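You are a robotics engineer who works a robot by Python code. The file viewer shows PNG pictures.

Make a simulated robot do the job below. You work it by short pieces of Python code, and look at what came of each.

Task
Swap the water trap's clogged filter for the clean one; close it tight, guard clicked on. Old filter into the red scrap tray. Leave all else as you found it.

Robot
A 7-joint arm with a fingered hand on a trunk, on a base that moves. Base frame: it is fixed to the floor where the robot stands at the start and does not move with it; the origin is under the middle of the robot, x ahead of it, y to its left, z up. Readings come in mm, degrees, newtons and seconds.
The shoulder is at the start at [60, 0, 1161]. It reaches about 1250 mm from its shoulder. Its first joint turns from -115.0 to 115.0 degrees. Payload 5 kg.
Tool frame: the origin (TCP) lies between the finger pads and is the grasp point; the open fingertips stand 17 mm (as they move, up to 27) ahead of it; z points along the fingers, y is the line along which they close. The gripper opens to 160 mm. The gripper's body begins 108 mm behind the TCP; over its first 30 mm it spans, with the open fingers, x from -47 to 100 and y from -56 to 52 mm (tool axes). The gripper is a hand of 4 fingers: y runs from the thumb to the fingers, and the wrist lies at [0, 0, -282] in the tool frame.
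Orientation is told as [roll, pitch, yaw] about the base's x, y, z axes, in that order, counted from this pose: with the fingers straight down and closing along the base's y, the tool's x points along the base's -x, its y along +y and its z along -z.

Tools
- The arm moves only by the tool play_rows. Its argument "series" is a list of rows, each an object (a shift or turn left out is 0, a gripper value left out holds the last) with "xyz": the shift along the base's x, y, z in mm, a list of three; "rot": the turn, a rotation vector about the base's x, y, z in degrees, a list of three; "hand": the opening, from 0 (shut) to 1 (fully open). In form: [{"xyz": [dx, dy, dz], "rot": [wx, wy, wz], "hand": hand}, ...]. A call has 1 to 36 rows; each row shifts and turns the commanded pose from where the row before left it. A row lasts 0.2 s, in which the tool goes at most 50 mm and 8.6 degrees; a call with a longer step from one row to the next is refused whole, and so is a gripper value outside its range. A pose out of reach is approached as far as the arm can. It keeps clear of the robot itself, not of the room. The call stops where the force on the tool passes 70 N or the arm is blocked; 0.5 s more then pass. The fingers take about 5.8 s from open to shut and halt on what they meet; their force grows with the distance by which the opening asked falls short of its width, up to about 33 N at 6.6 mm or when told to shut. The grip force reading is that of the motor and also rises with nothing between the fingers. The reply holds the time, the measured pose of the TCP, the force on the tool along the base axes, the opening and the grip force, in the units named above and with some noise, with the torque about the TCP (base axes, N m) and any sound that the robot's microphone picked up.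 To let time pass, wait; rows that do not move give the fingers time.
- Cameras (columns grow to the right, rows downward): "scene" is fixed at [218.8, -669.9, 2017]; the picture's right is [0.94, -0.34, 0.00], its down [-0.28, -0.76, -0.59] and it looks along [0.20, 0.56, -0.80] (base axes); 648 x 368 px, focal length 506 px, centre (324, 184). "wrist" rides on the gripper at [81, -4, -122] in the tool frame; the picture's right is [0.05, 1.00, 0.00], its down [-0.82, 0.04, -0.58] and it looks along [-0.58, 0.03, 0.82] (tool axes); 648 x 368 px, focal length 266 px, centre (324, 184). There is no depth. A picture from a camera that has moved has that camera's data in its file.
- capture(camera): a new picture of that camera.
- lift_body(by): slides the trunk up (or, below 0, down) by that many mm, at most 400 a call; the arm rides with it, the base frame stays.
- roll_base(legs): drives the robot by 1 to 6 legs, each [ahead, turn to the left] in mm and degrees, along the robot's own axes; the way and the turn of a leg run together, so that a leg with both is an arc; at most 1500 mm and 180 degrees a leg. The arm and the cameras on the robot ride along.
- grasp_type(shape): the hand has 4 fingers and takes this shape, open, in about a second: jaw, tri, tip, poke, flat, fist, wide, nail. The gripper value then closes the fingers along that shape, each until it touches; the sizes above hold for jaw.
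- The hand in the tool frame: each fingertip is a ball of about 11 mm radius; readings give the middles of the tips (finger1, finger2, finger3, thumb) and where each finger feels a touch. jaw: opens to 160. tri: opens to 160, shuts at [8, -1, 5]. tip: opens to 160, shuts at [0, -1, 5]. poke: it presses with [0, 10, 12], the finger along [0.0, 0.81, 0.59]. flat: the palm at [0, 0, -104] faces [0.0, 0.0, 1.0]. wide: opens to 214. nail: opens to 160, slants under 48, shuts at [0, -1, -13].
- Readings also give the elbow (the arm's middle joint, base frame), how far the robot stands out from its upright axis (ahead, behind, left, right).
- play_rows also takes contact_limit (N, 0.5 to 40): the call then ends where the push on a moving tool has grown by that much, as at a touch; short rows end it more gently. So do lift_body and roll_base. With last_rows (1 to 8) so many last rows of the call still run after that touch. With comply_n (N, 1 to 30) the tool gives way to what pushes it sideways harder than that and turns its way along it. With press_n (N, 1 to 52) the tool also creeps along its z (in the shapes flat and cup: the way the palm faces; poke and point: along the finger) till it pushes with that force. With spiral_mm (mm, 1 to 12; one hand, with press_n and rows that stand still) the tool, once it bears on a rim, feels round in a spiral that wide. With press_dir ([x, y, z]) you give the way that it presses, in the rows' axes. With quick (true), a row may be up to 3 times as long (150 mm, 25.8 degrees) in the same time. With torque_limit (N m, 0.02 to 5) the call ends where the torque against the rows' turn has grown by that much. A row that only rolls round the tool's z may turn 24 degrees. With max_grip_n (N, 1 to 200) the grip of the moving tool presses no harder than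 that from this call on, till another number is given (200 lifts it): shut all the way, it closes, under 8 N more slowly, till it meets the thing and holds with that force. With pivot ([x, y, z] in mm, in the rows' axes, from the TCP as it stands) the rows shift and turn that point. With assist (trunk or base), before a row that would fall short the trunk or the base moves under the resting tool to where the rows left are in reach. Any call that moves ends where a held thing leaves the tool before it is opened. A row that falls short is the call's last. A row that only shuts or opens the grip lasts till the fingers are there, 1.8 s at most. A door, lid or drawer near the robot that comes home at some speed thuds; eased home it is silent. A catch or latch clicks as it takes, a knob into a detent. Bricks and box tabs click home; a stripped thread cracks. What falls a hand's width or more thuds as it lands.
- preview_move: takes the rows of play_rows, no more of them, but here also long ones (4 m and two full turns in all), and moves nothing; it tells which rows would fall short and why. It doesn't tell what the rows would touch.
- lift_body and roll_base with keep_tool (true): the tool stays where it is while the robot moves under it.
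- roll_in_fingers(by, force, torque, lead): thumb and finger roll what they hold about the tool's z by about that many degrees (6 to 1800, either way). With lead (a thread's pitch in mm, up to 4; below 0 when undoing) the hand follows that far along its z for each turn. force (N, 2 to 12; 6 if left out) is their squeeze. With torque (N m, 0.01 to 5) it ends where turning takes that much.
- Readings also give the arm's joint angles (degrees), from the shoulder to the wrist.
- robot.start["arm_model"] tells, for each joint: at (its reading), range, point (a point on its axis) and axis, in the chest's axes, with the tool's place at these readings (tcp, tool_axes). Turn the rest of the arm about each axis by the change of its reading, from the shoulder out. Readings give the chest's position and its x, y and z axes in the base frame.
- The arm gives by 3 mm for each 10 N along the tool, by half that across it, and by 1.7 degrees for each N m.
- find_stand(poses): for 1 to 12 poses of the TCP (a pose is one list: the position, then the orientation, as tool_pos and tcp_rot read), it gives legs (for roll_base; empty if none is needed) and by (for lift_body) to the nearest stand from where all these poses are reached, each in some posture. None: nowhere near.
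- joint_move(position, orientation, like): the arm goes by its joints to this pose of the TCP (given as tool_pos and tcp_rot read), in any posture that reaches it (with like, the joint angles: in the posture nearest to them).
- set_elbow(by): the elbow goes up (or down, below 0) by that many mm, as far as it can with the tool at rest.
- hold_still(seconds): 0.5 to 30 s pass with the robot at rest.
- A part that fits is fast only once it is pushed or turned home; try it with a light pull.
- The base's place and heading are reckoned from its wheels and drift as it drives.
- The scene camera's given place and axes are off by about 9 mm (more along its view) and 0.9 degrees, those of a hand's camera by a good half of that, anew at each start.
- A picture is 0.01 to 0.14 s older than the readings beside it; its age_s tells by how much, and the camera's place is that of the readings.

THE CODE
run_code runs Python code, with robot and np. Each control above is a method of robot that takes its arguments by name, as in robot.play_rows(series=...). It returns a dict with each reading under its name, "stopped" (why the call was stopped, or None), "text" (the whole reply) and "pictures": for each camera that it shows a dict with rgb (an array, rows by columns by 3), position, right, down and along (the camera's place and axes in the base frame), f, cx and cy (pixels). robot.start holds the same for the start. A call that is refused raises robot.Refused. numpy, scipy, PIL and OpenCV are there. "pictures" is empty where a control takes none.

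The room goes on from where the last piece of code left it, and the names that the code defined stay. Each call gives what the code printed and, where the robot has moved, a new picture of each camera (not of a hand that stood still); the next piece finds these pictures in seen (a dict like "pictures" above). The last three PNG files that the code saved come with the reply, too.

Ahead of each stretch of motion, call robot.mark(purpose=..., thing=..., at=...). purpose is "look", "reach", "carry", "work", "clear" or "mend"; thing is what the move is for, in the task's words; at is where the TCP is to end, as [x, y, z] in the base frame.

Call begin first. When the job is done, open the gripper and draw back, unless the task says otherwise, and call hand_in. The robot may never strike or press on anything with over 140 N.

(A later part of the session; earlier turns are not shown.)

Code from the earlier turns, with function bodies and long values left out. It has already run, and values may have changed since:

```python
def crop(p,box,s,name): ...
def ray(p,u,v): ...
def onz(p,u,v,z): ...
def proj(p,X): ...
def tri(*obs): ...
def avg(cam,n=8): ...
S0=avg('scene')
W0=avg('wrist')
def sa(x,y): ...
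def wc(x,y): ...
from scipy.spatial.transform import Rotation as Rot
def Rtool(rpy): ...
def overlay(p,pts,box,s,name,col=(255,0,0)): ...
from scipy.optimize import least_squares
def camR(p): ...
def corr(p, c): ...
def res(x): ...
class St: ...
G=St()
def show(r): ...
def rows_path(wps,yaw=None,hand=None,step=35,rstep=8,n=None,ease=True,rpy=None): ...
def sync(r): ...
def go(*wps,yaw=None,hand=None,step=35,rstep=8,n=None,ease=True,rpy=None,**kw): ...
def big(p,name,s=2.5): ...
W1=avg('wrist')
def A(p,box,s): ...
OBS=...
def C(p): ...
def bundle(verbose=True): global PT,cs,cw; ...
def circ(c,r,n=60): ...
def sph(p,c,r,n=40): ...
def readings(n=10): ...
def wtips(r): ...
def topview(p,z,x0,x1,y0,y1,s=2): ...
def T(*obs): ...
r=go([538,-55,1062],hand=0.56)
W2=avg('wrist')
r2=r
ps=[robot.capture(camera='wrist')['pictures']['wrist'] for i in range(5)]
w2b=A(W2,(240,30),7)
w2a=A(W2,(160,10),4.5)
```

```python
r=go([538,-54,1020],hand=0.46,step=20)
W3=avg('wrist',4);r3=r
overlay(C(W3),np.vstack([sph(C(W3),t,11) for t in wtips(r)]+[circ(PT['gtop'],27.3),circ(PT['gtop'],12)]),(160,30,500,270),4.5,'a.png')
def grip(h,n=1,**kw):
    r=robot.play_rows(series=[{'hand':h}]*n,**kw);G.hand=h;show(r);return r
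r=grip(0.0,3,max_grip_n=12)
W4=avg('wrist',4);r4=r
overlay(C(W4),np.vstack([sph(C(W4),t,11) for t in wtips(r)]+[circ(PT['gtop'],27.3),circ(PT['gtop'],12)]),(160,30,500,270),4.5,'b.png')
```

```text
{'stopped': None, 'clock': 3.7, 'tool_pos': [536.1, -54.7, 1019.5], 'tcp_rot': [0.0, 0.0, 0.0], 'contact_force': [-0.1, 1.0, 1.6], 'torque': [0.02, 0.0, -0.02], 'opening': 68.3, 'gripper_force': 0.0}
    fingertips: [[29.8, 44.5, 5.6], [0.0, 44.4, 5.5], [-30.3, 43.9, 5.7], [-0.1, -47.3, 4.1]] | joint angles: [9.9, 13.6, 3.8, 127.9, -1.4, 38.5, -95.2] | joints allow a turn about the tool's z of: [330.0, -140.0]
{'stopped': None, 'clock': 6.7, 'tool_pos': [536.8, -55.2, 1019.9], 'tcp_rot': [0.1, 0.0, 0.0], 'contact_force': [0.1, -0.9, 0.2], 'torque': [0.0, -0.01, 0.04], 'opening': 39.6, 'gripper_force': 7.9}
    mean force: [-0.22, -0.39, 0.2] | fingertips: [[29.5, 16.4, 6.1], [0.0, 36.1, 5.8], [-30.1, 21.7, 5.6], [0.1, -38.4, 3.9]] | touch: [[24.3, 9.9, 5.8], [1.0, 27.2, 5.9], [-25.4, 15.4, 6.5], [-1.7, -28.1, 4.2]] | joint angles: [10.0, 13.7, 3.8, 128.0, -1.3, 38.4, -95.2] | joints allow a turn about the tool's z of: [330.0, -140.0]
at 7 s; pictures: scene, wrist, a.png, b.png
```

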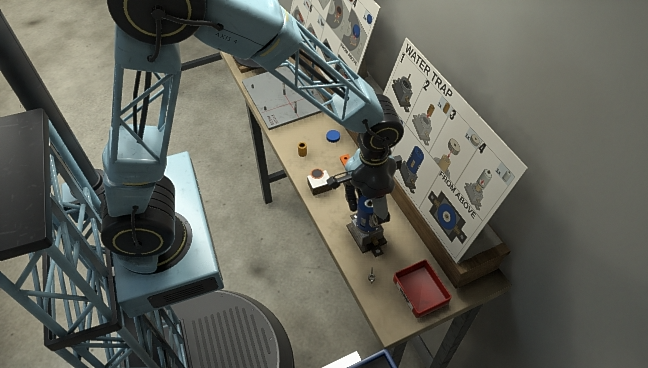

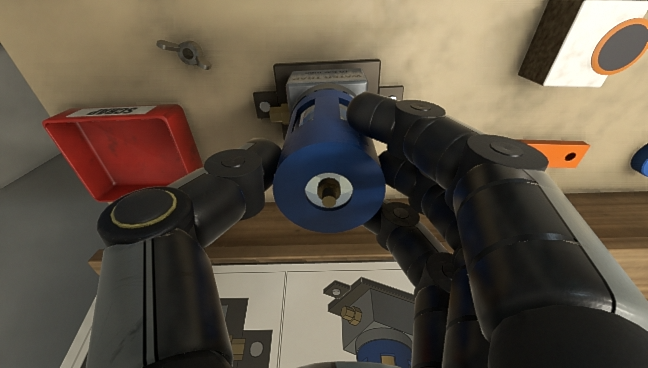

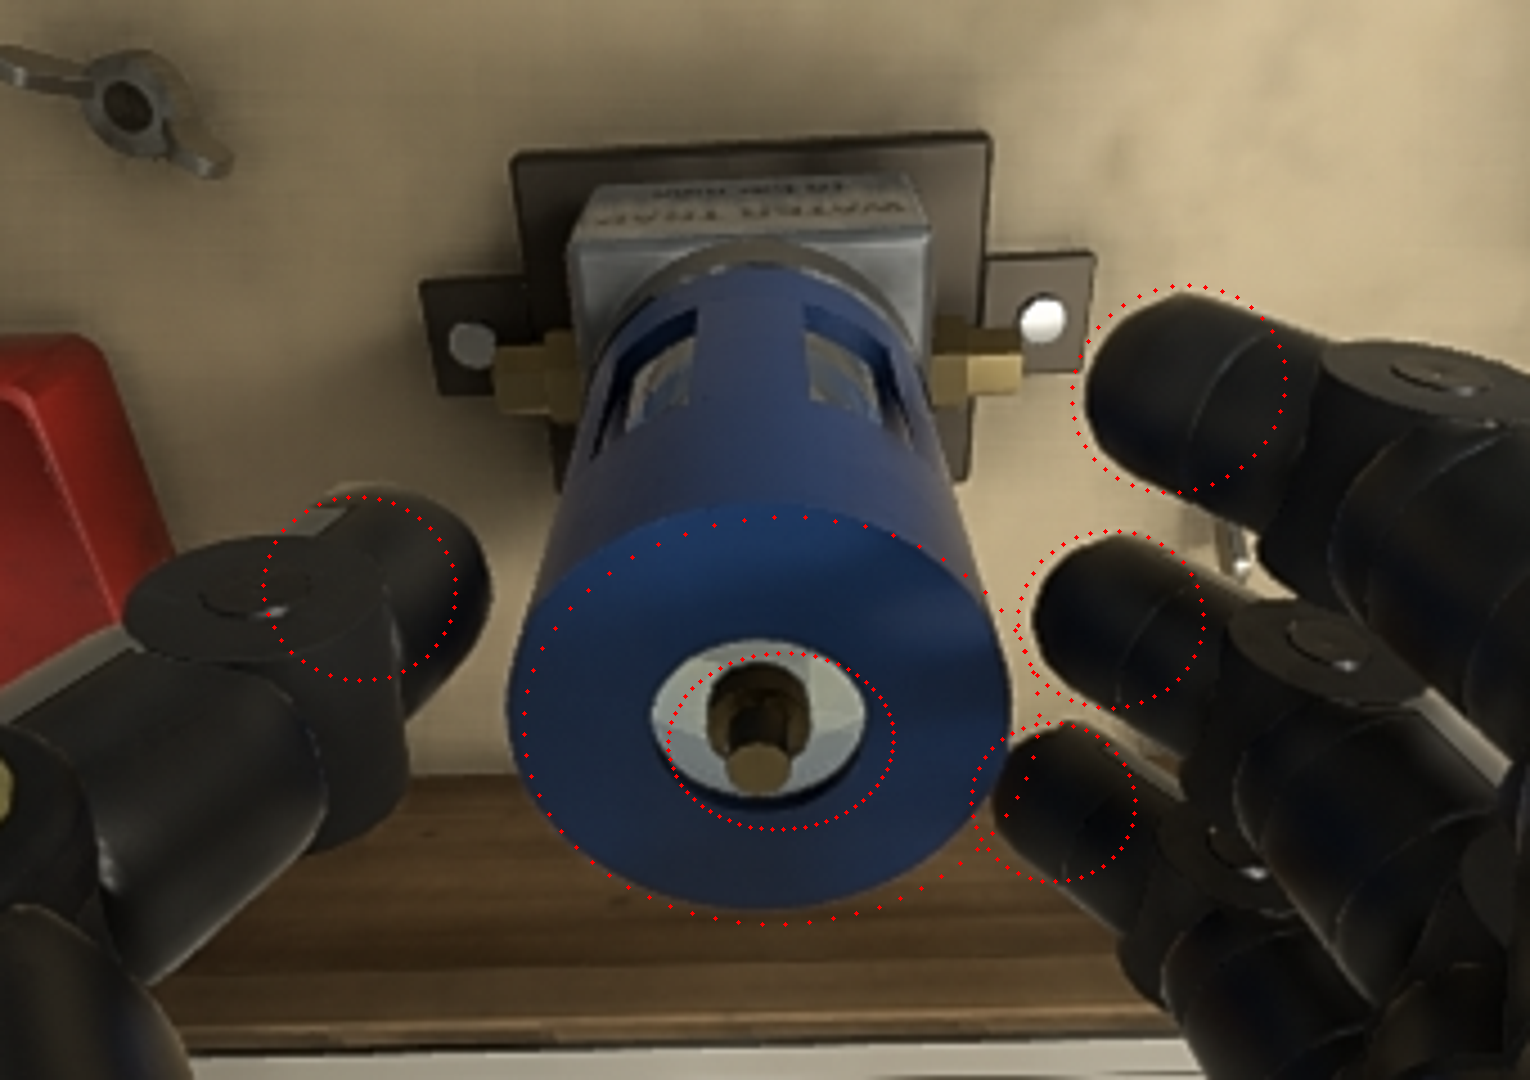

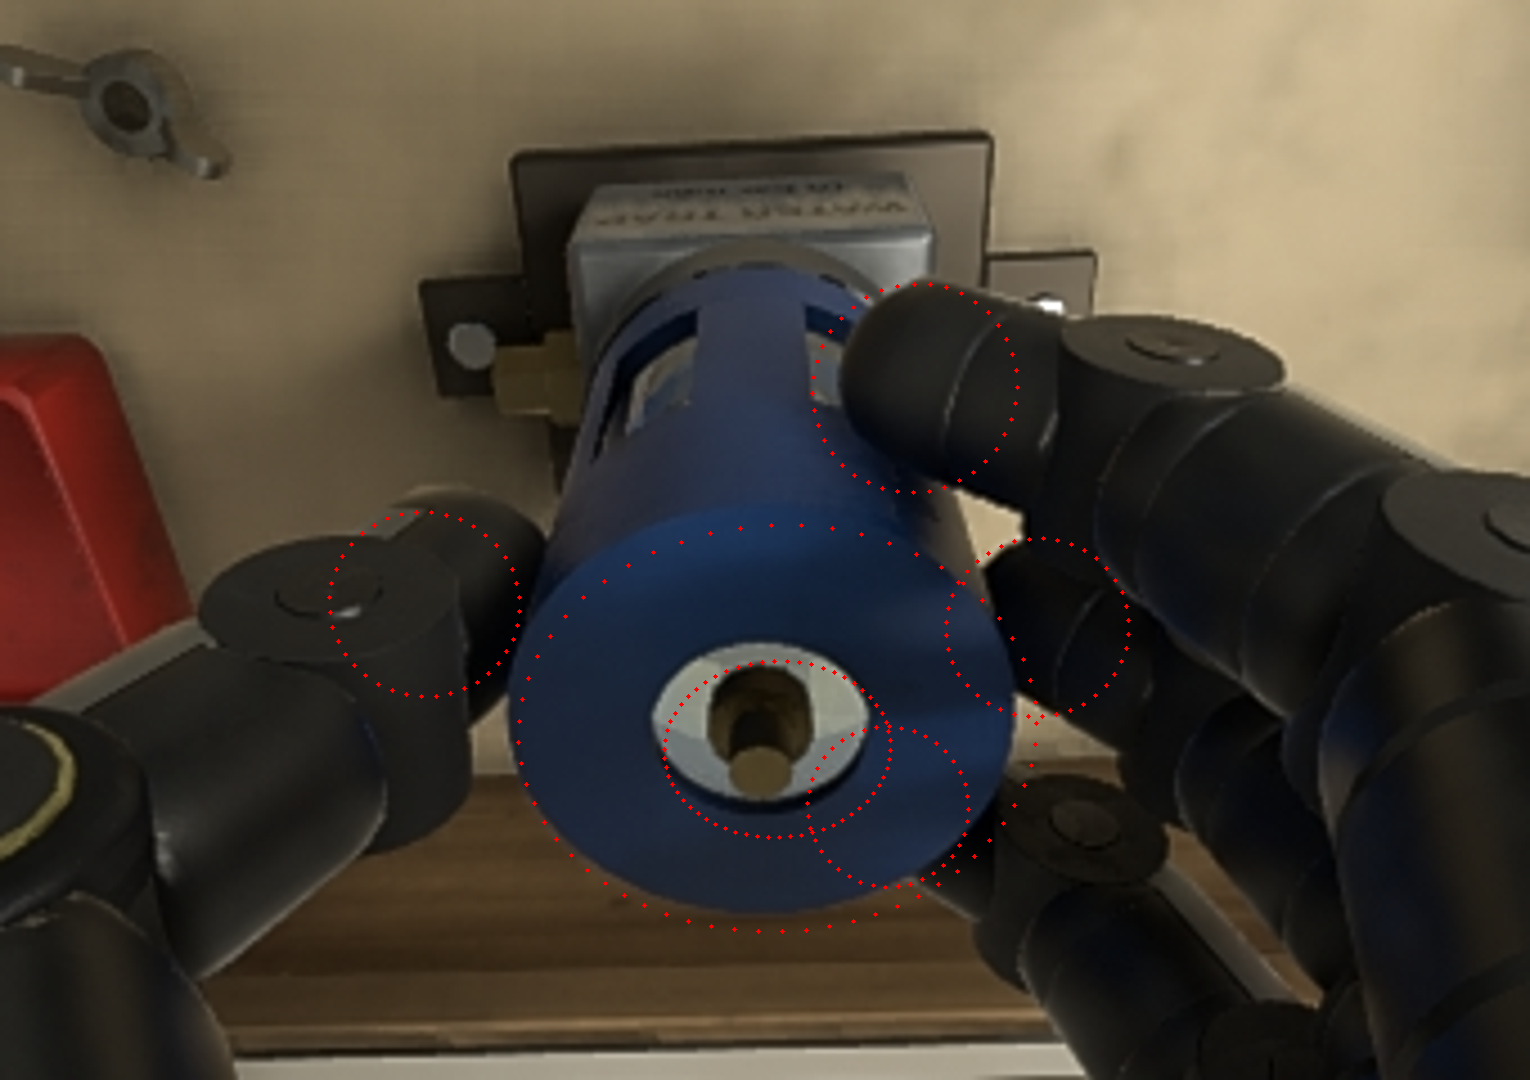

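```python
def fitc(pts):
    p=np.array(pts)[:,:2];o=least_squares(lambda c:np.linalg.norm(p-c[:2],axis=1)-c[2],[0,0,25]);return o.x,o.fun
print(fitc(r4['touch']),fitc(r4['fingertips']))
robot.mark(purpose='work',thing='guard',at=[538,-54,1035])
rows=[{'hand':0}]*2+[{'xyz':[0,0,2.5]}]*6
r=robot.play_rows(series=rows,max_grip_n=30,contact_limit=32);show(r)
if r['stopped']: sync(r)
else: G.pos=G.pos+[0,0,15]
W5=avg('wrist',4);r5=r;crop(W5,(160,30,500,270),4.5,'a.png')
```

```text
(array([-1.99, -0.27, 27.95]), array([ 0.23, -0.33,  0.22, -0.12])) (array([-2.12, -1.44, 36.81]), array([-0.51,  0.79, -0.5 ,  0.22]))
{'stopped': None, 'clock': 8.8, 'tool_pos': [537.2, -53.3, 1035.5], 'tcp_rot': [0.0, 0.0, 0.0], 'contact_force': [-0.4, -0.7, -0.6], 'torque': [-0.05, -0.03, -0.02], 'opening': 39.0, 'gripper_force': 20.6}
    fingertips: [[29.9, 15.3, 5.3], [0.8, 34.8, 5.5], [-30.2, 21.1, 5.9], [-0.4, -37.3, 4.8]] | touch: [[23.6, 10.7, 6.4], [0.8, 27.4, 5.5], [-24.6, 15.5, 5.9], [-1.1, -28.0, 3.4]] | joint angles: [10.0, 12.2, 3.9, 127.3, -1.2, 40.5, -95.3] | joints allow a turn about the tool's z of: [330.0, -80.0] | heard: pop
at 9 s; pictures: scene, wrist, a.png
```

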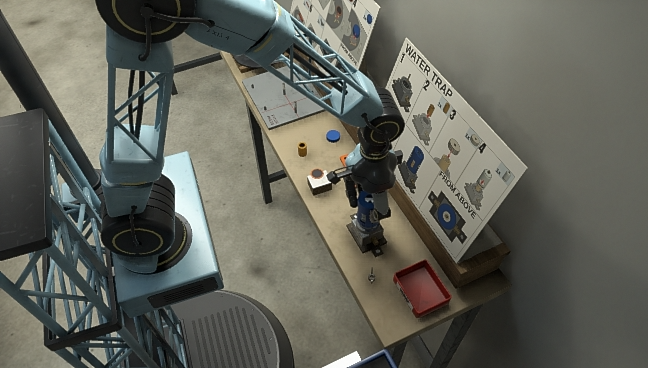

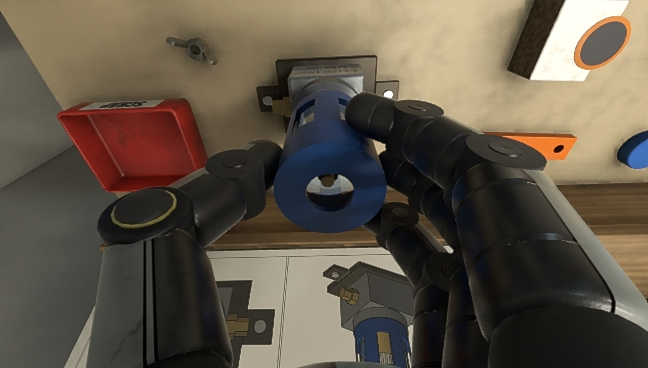

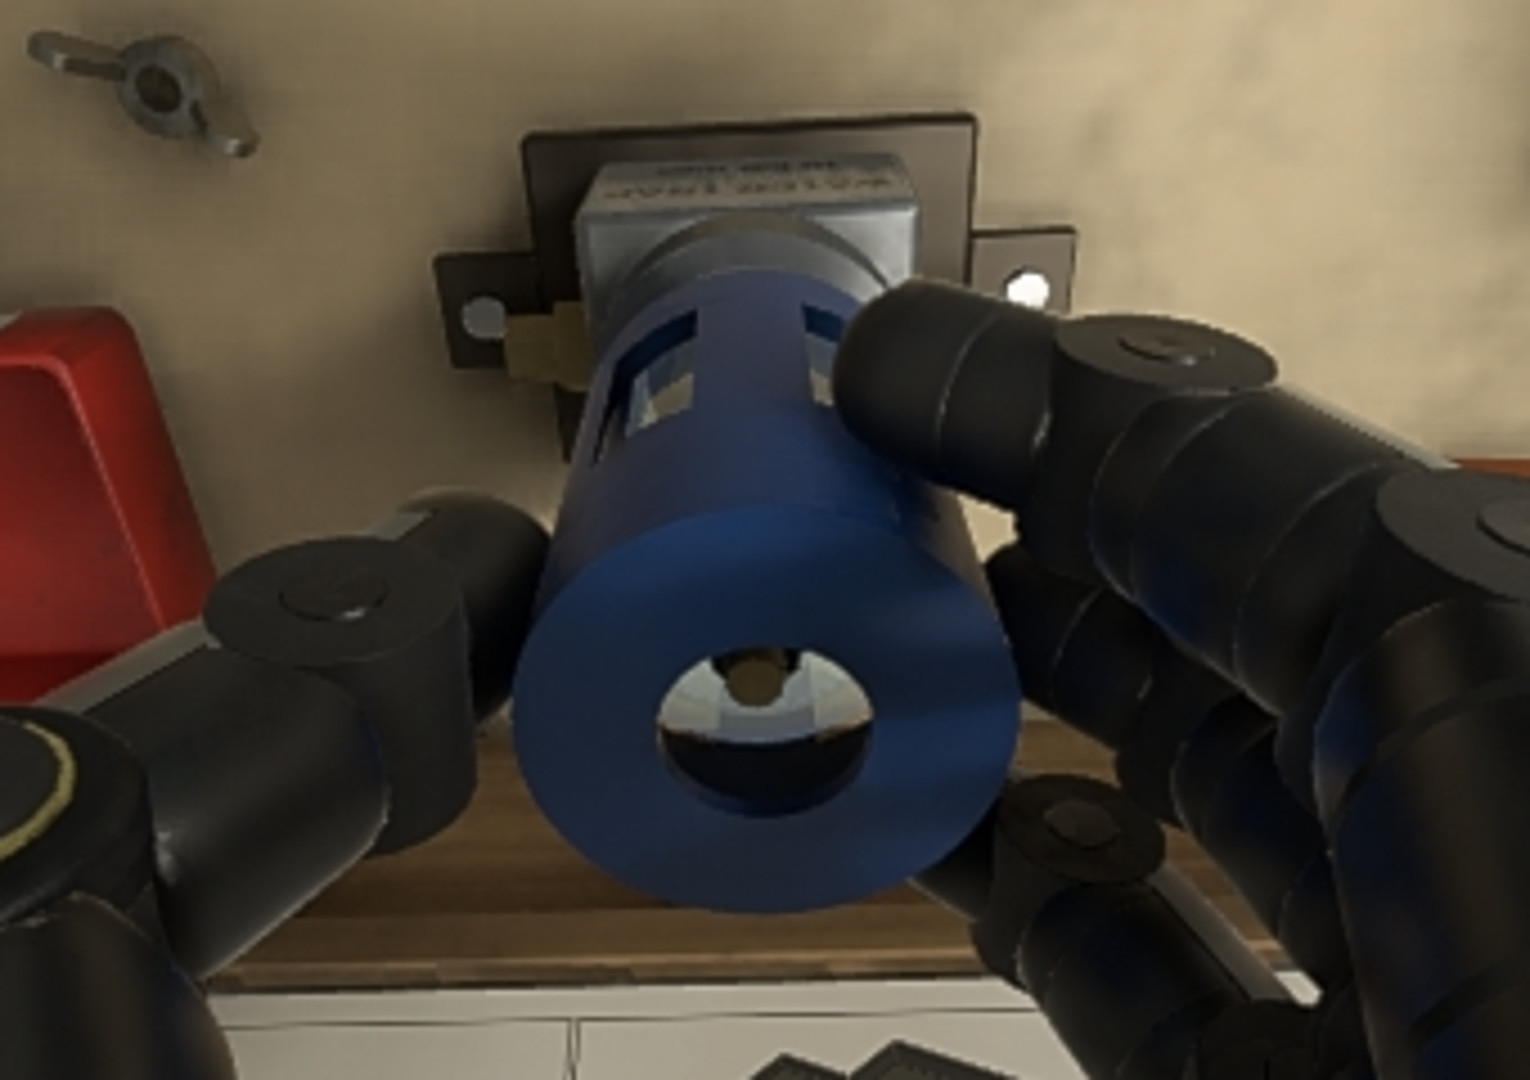

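```python
LOG=[]
_show=show
def show(r):
    _show(r); LOG.append((G.pos.copy(),np.array(r['tool_pos']),G.yaw))
robot.mark(purpose='carry',thing='guard',at=[505,-262,966])
r=go([538,-54,1128],step=25)
W6=avg('wrist',4);S6=avg('scene',4);crop(S6,(330,150,420,270),8,'a.png');crop(W6,(160,10,500,250),4.5,'b.png')
```

```text
{'stopped': None, 'clock': 10.4, 'tool_pos': [536.8, -54.0, 1127.2], 'tcp_rot': [0.0, 0.0, 0.0], 'contact_force': [-0.9, 0.0, 0.3], 'torque': [-0.01, -0.02, 0.01], 'opening': 39.0, 'gripper_force': 20.8}
    fingertips: [[29.9, 15.3, 5.3], [0.8, 34.8, 5.5], [-30.2, 21.1, 5.9], [-0.4, -37.3, 4.8]] | touch: [[23.7, 11.2, 6.2], [1.3, 26.9, 5.8], [-25.2, 15.0, 5.8], [-1.2, -27.6, 4.1]] | joint angles: [10.4, 5.1, 4.1, 122.4, -0.4, 52.5, -96.1] | joints allow a turn about the tool's z of: [270.0, -70.0]
at 10 s; pictures: scene, wrist, a.png, b.png
```

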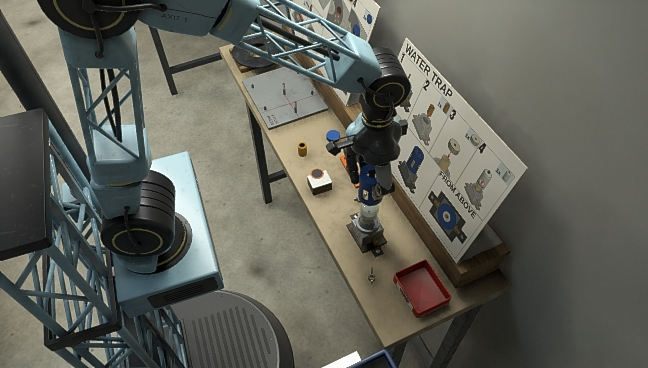

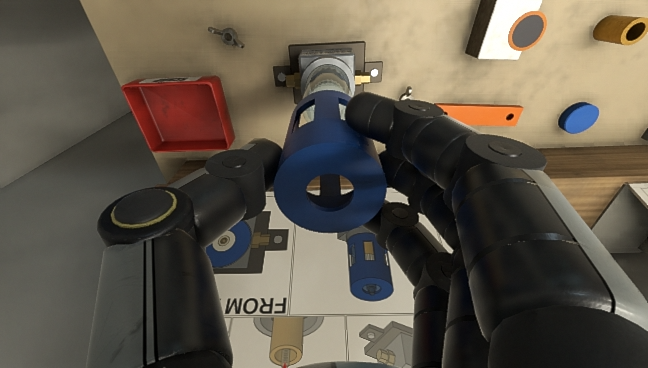

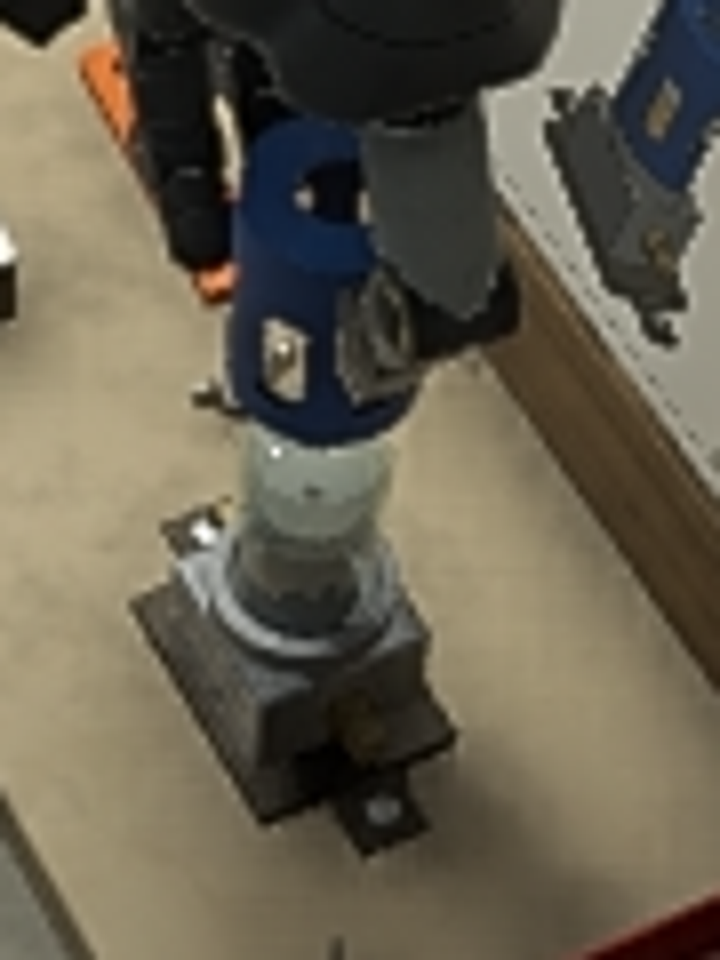

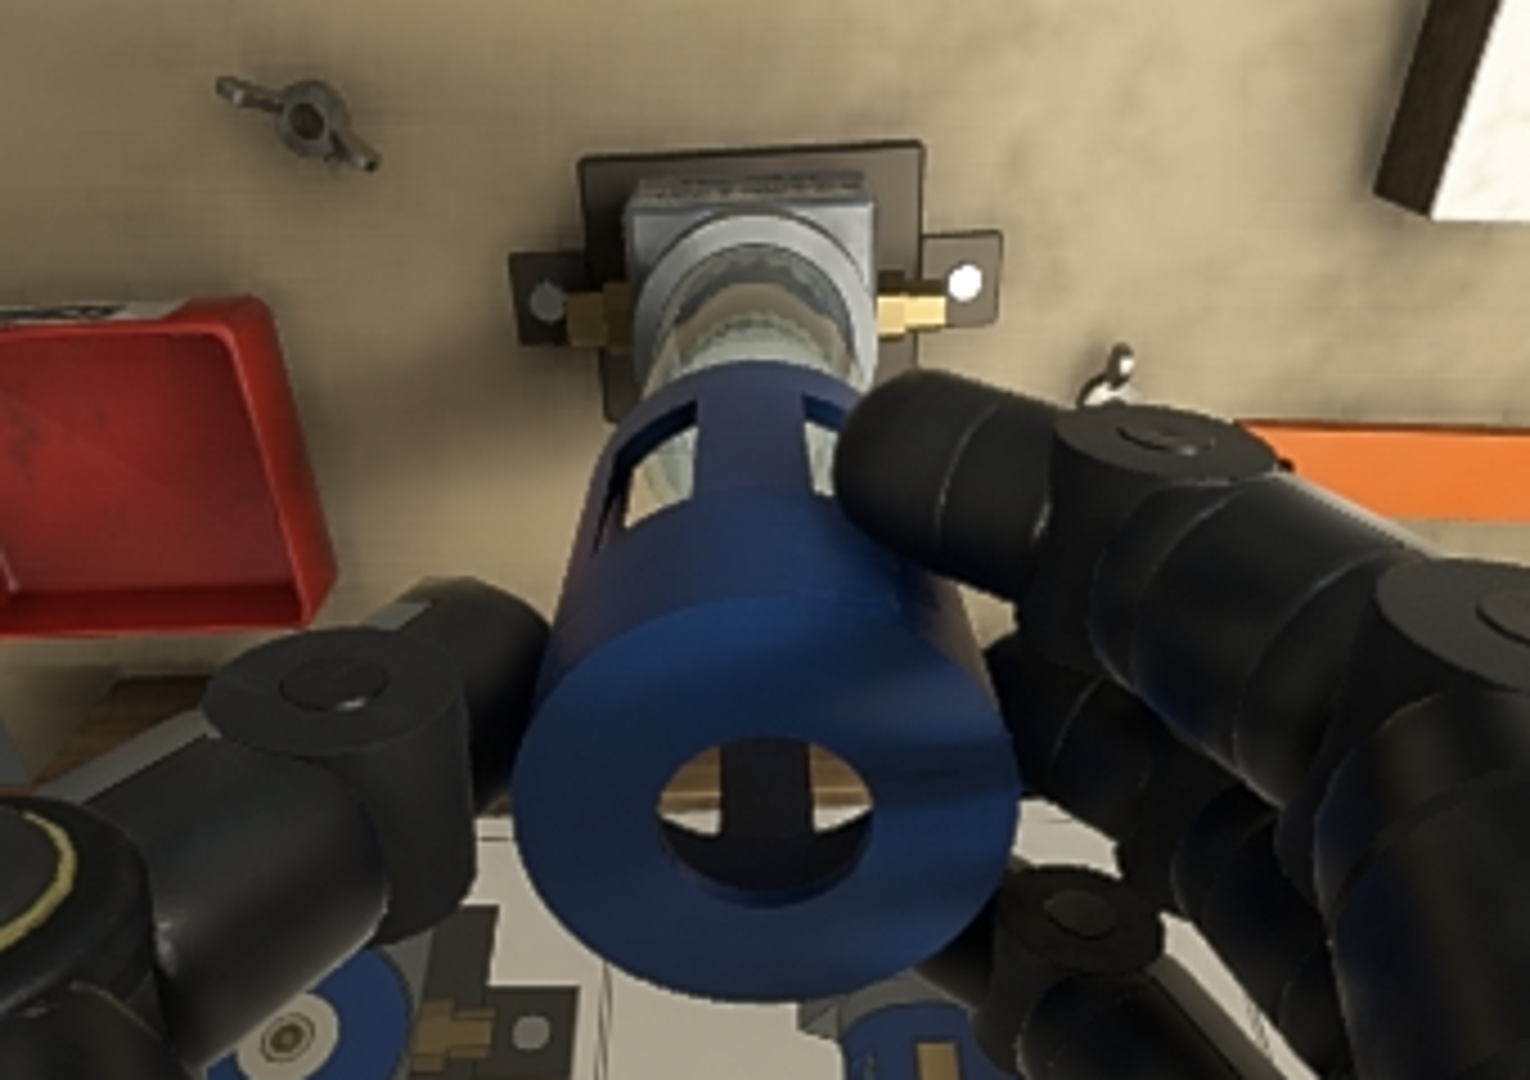

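```python
def bez(*c,n=24):
    c=[G.pos]+[np.array(a,float) for a in c];out=[]
    for t in np.linspace(0,1,n+1)[1:]:
        q=np.array(c)
        while len(q)>1:q=q[:-1]*(1-t)+q[1:]*t
        out.append(q[0])
    return out
r=go(*bez([515,-200,1135],[505,-262,1100],[505,-262,982]),step=40)
W7=avg('wrist',4);S7=avg('scene',6)
r=go([505,-262,955],step=2,ease=False,contact_limit=3)
W8=avg('wrist',4)
crop(S7,(335,180,405,270),12,'a.png');big(W8,'b.png')
```

```text
{'stopped': None, 'clock': 13.1, 'tool_pos': [504.7, -261.7, 981.4], 'tcp_rot': [0.0, 0.0, 0.0], 'contact_force': [-0.3, -0.2, -0.2], 'torque': [0.0, -0.01, 0.04], 'opening': 38.6, 'gripper_force': 21.2}
    fingertips: [[29.9, 15.3, 5.3], [0.8, 34.8, 5.5], [-30.2, 21.1, 5.9], [-0.4, -37.3, 4.8]] | touch: [[24.9, 10.7, 6.5], [0.7, 27.5, 6.1], [-25.5, 15.9, 5.9], [-1.3, -27.3, 4.0]] | joint angles: [26.6, 20.4, -4.5, 124.2, 2.8, 35.6, -123.1] | joints allow a turn about the tool's z of: [350.0, -110.0]
{'stopped': "stopped in row 14: the force on the tool changed by as much as was asked; the commanded pose now lies on the row's line, as far along as the tool got", 'clock': 16.4, 'tool_pos': [506.4, -262.0, 959.3], 'tcp_rot': [0.1, 0.0, 0.0], 'contact_force': [0.3, 0.2, 0.1], 'torque': [0.0, -0.04, 0.02], 'opening': 38.6, 'gripper_force': 25.4}
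    fingertips: [[29.9, 15.3, 5.3], [0.8, 34.8, 5.5], [-30.2, 21.1, 5.9], [-0.4, -37.3, 4.8]] | touch: [[24.6, 9.9, 5.6], [1.4, 27.3, 5.7], [-25.0, 16.1, 5.5], [-0.9, -28.1, 4.1]] | joint angles: [27.0, 22.6, -4.1, 124.8, 3.0, 32.7, -123.3] | joints allow a turn about the tool's z of: [350.0, -110.0] | stopped in row 14: the force on the tool changed by as much as was asked; the commanded pose now lies on the row's line, as far along as the tool got
at 16 s; pictures: scene, wrist, a.png, b.png
```

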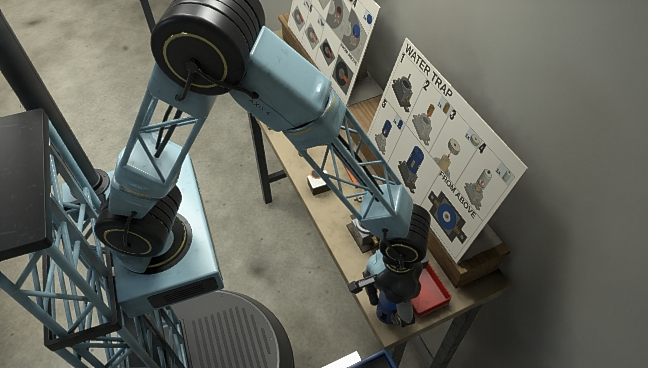

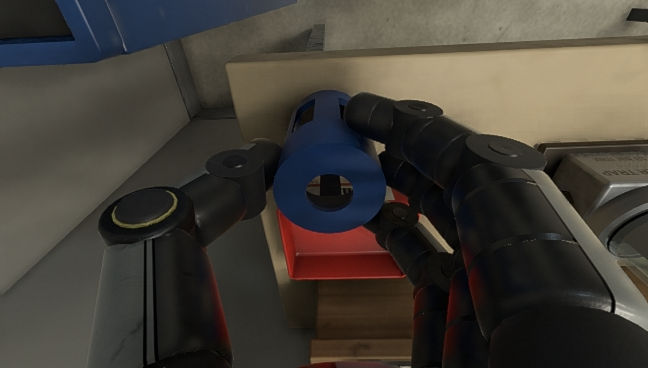

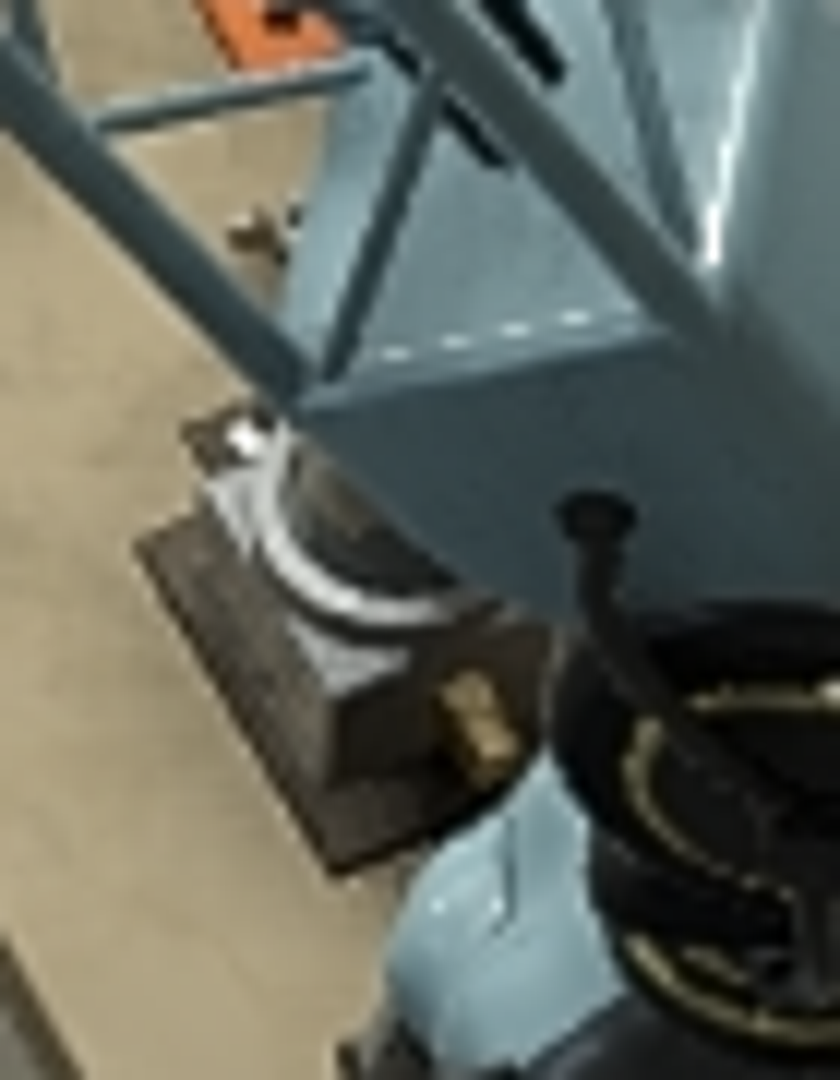

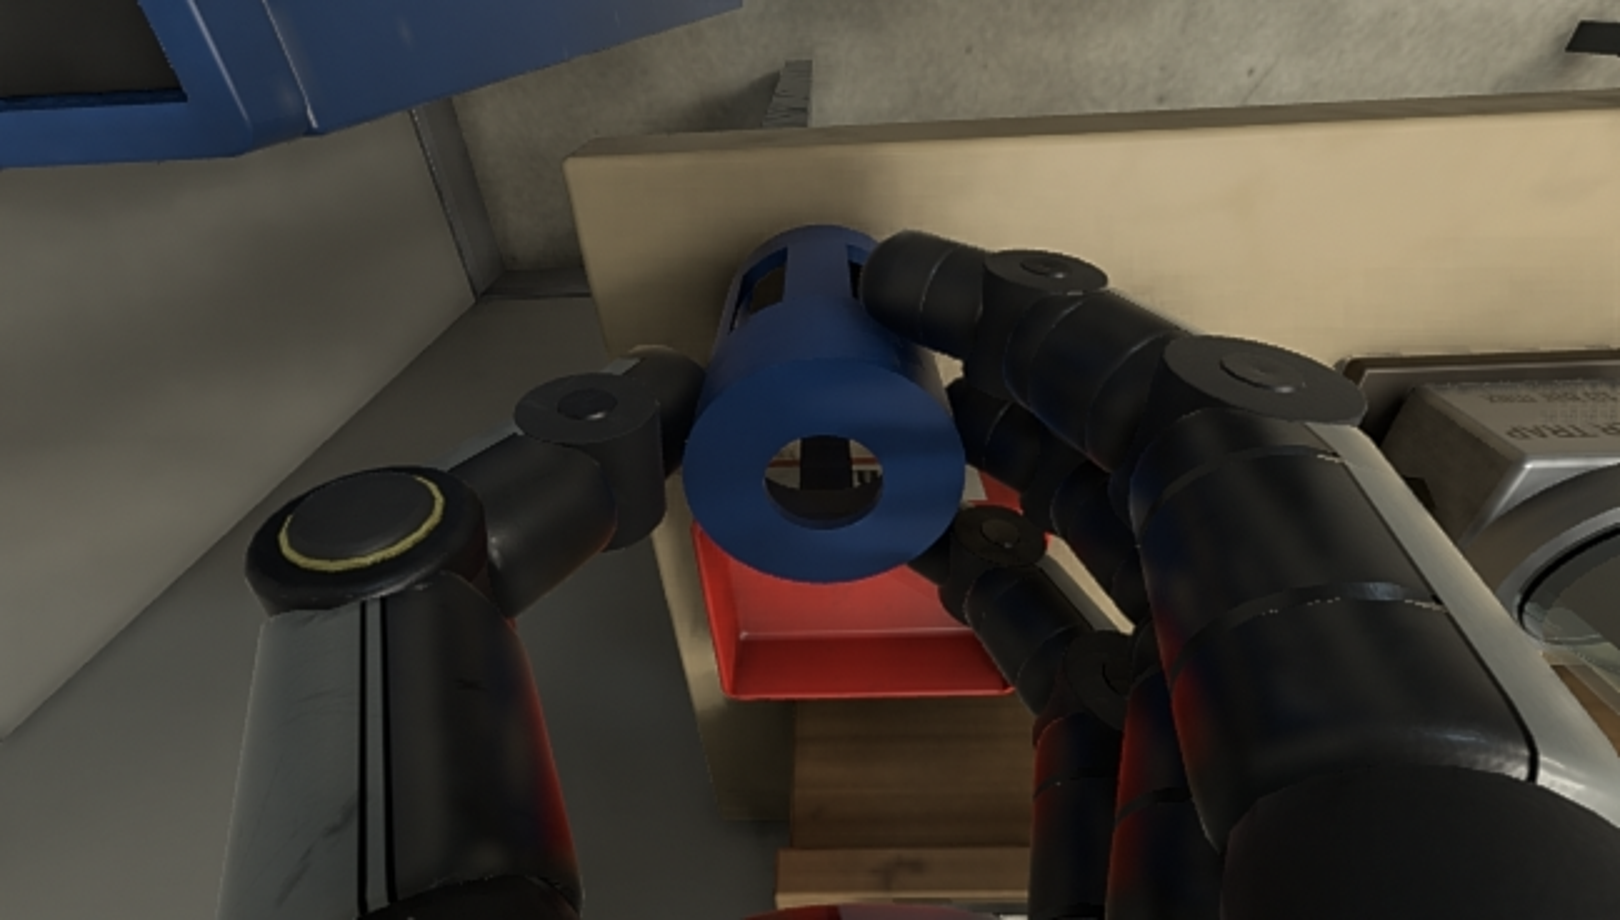

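```python
print('bin',T((S0,385,349),(W8,245/2.5,153/2.5)))
G.pos=np.array([505,-262,959.3]);G.R=Rot.identity();G.yaw=0.
GUARD=G.pos.copy()
def cat(*parts,**kw):
    # parts: dicts of rows_path arguments, played as one call
    rows=[]
    for pa in parts:
        pa=dict(pa); w=pa.pop('wps',None); b=pa.pop('bez',None)
        if b is not None: w=bez(*b)
        rw,end,rv=rows_path(w if w is not None else [G.pos],**pa); rows+=rw
        G.pos=end.copy();G.R=Rot.from_rotvec(rv,degrees=True)*G.R;G.yaw+=rv[2]
    return rows
sv=(G.pos.copy(),G.R,G.yaw)
rows=cat(dict(wps=[[505,-262,1005]],n=3,ease=False),dict(bez=[[505,-262,1110],[530,-120,1100],[538.5,-55,1080]],yaw=-255,n=31,ease=False))
print(len(rows));print(robot.preview_move(series=rows)['text'])
G.pos,G.R,G.yaw=sv
```

```text
bin (array([ 453.7, -352.6,  967.3]), [0.8, 0.8])
34
every row is in reach
fingertips at the last pose, as now bent (base frame): [[531.0, -88.0, 1074.0], [504.0, -64.0, 1074.0], [510.0, -31.0, 1074.0], [574.0, -45.0, 1076.0]]
at 16 s; pictures: scene, wrist
```

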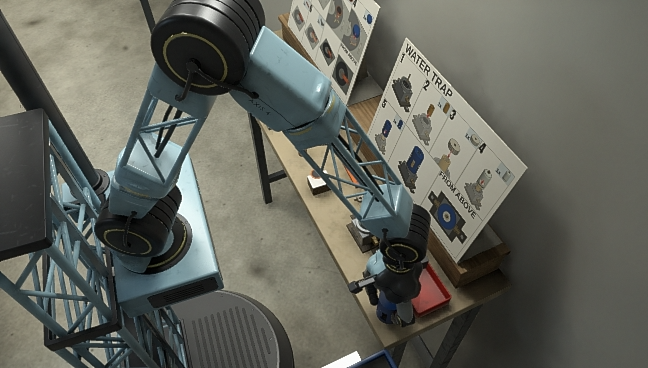

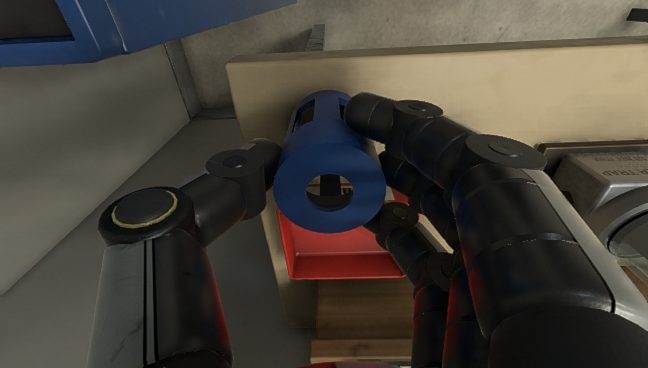

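```python
robot.mark(purpose='clear',thing='guard',at=[505,-262,1005])
r=grip(0.45,1)
W9=avg('wrist',4)
robot.mark(purpose='reach',thing='bowl',at=[538.5,-55,1015])
rows=cat(dict(wps=[[505,-262,1005]],n=3,ease=False),dict(bez=[[505,-262,1110],[530,-120,1100],[538.5,-55,1080]],yaw=-255,n=31,ease=False))
if not r.get('touch') or all(t is None or len(t)==0 for t in r['touch']):
    r=robot.play_rows(series=rows);show(r)
    W10=avg('wrist',6);r10=r;crop(W10,(230,20,430,200),7,'a.png');crop(W9,(160,10,500,250),4.5,'b.png')
```

```text
{'stopped': None, 'clock': 18.1, 'tool_pos': [506.4, -262.0, 959.3], 'tcp_rot': [0.0, 0.0, 0.0], 'contact_force': [-0.2, 0.4, -0.1], 'torque': [-0.01, 0.0, -0.03], 'opening': 75.4, 'gripper_force': 0.1}
    mean force: [-0.16, 0.19, 0.31] | fingertips: [[29.8, 45.5, 6.3], [-0.3, 49.5, 5.4], [-30.0, 46.0, 5.9], [-0.1, -52.1, 3.7]] | joint angles: [26.9, 22.6, -4.1, 124.8, 3.0, 32.7, -123.3] | joints allow a turn about the tool's z of: [350.0, -110.0]
{'stopped': None, 'clock': 25.6, 'tool_pos': [539.0, -56.2, 1080.4], 'tcp_rot': [0.0, -0.1, 104.7], 'contact_force': [0.7, 0.9, 0.8], 'torque': [0.0, -0.01, 0.01], 'opening': 72.7, 'gripper_force': 0.0}
    fingertips: [[29.8, 45.5, 6.3], [0.0, 47.3, 5.5], [-30.0, 46.0, 5.9], [0.3, -48.8, 4.5]] | joint angles: [-24.8, 10.3, -34.3, 125.0, 8.0, 46.8, 150.7] | joints allow a turn about the tool's z of: [80.0, -330.0]
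at 26 s; pictures: scene, wrist, a.png, b.png
```

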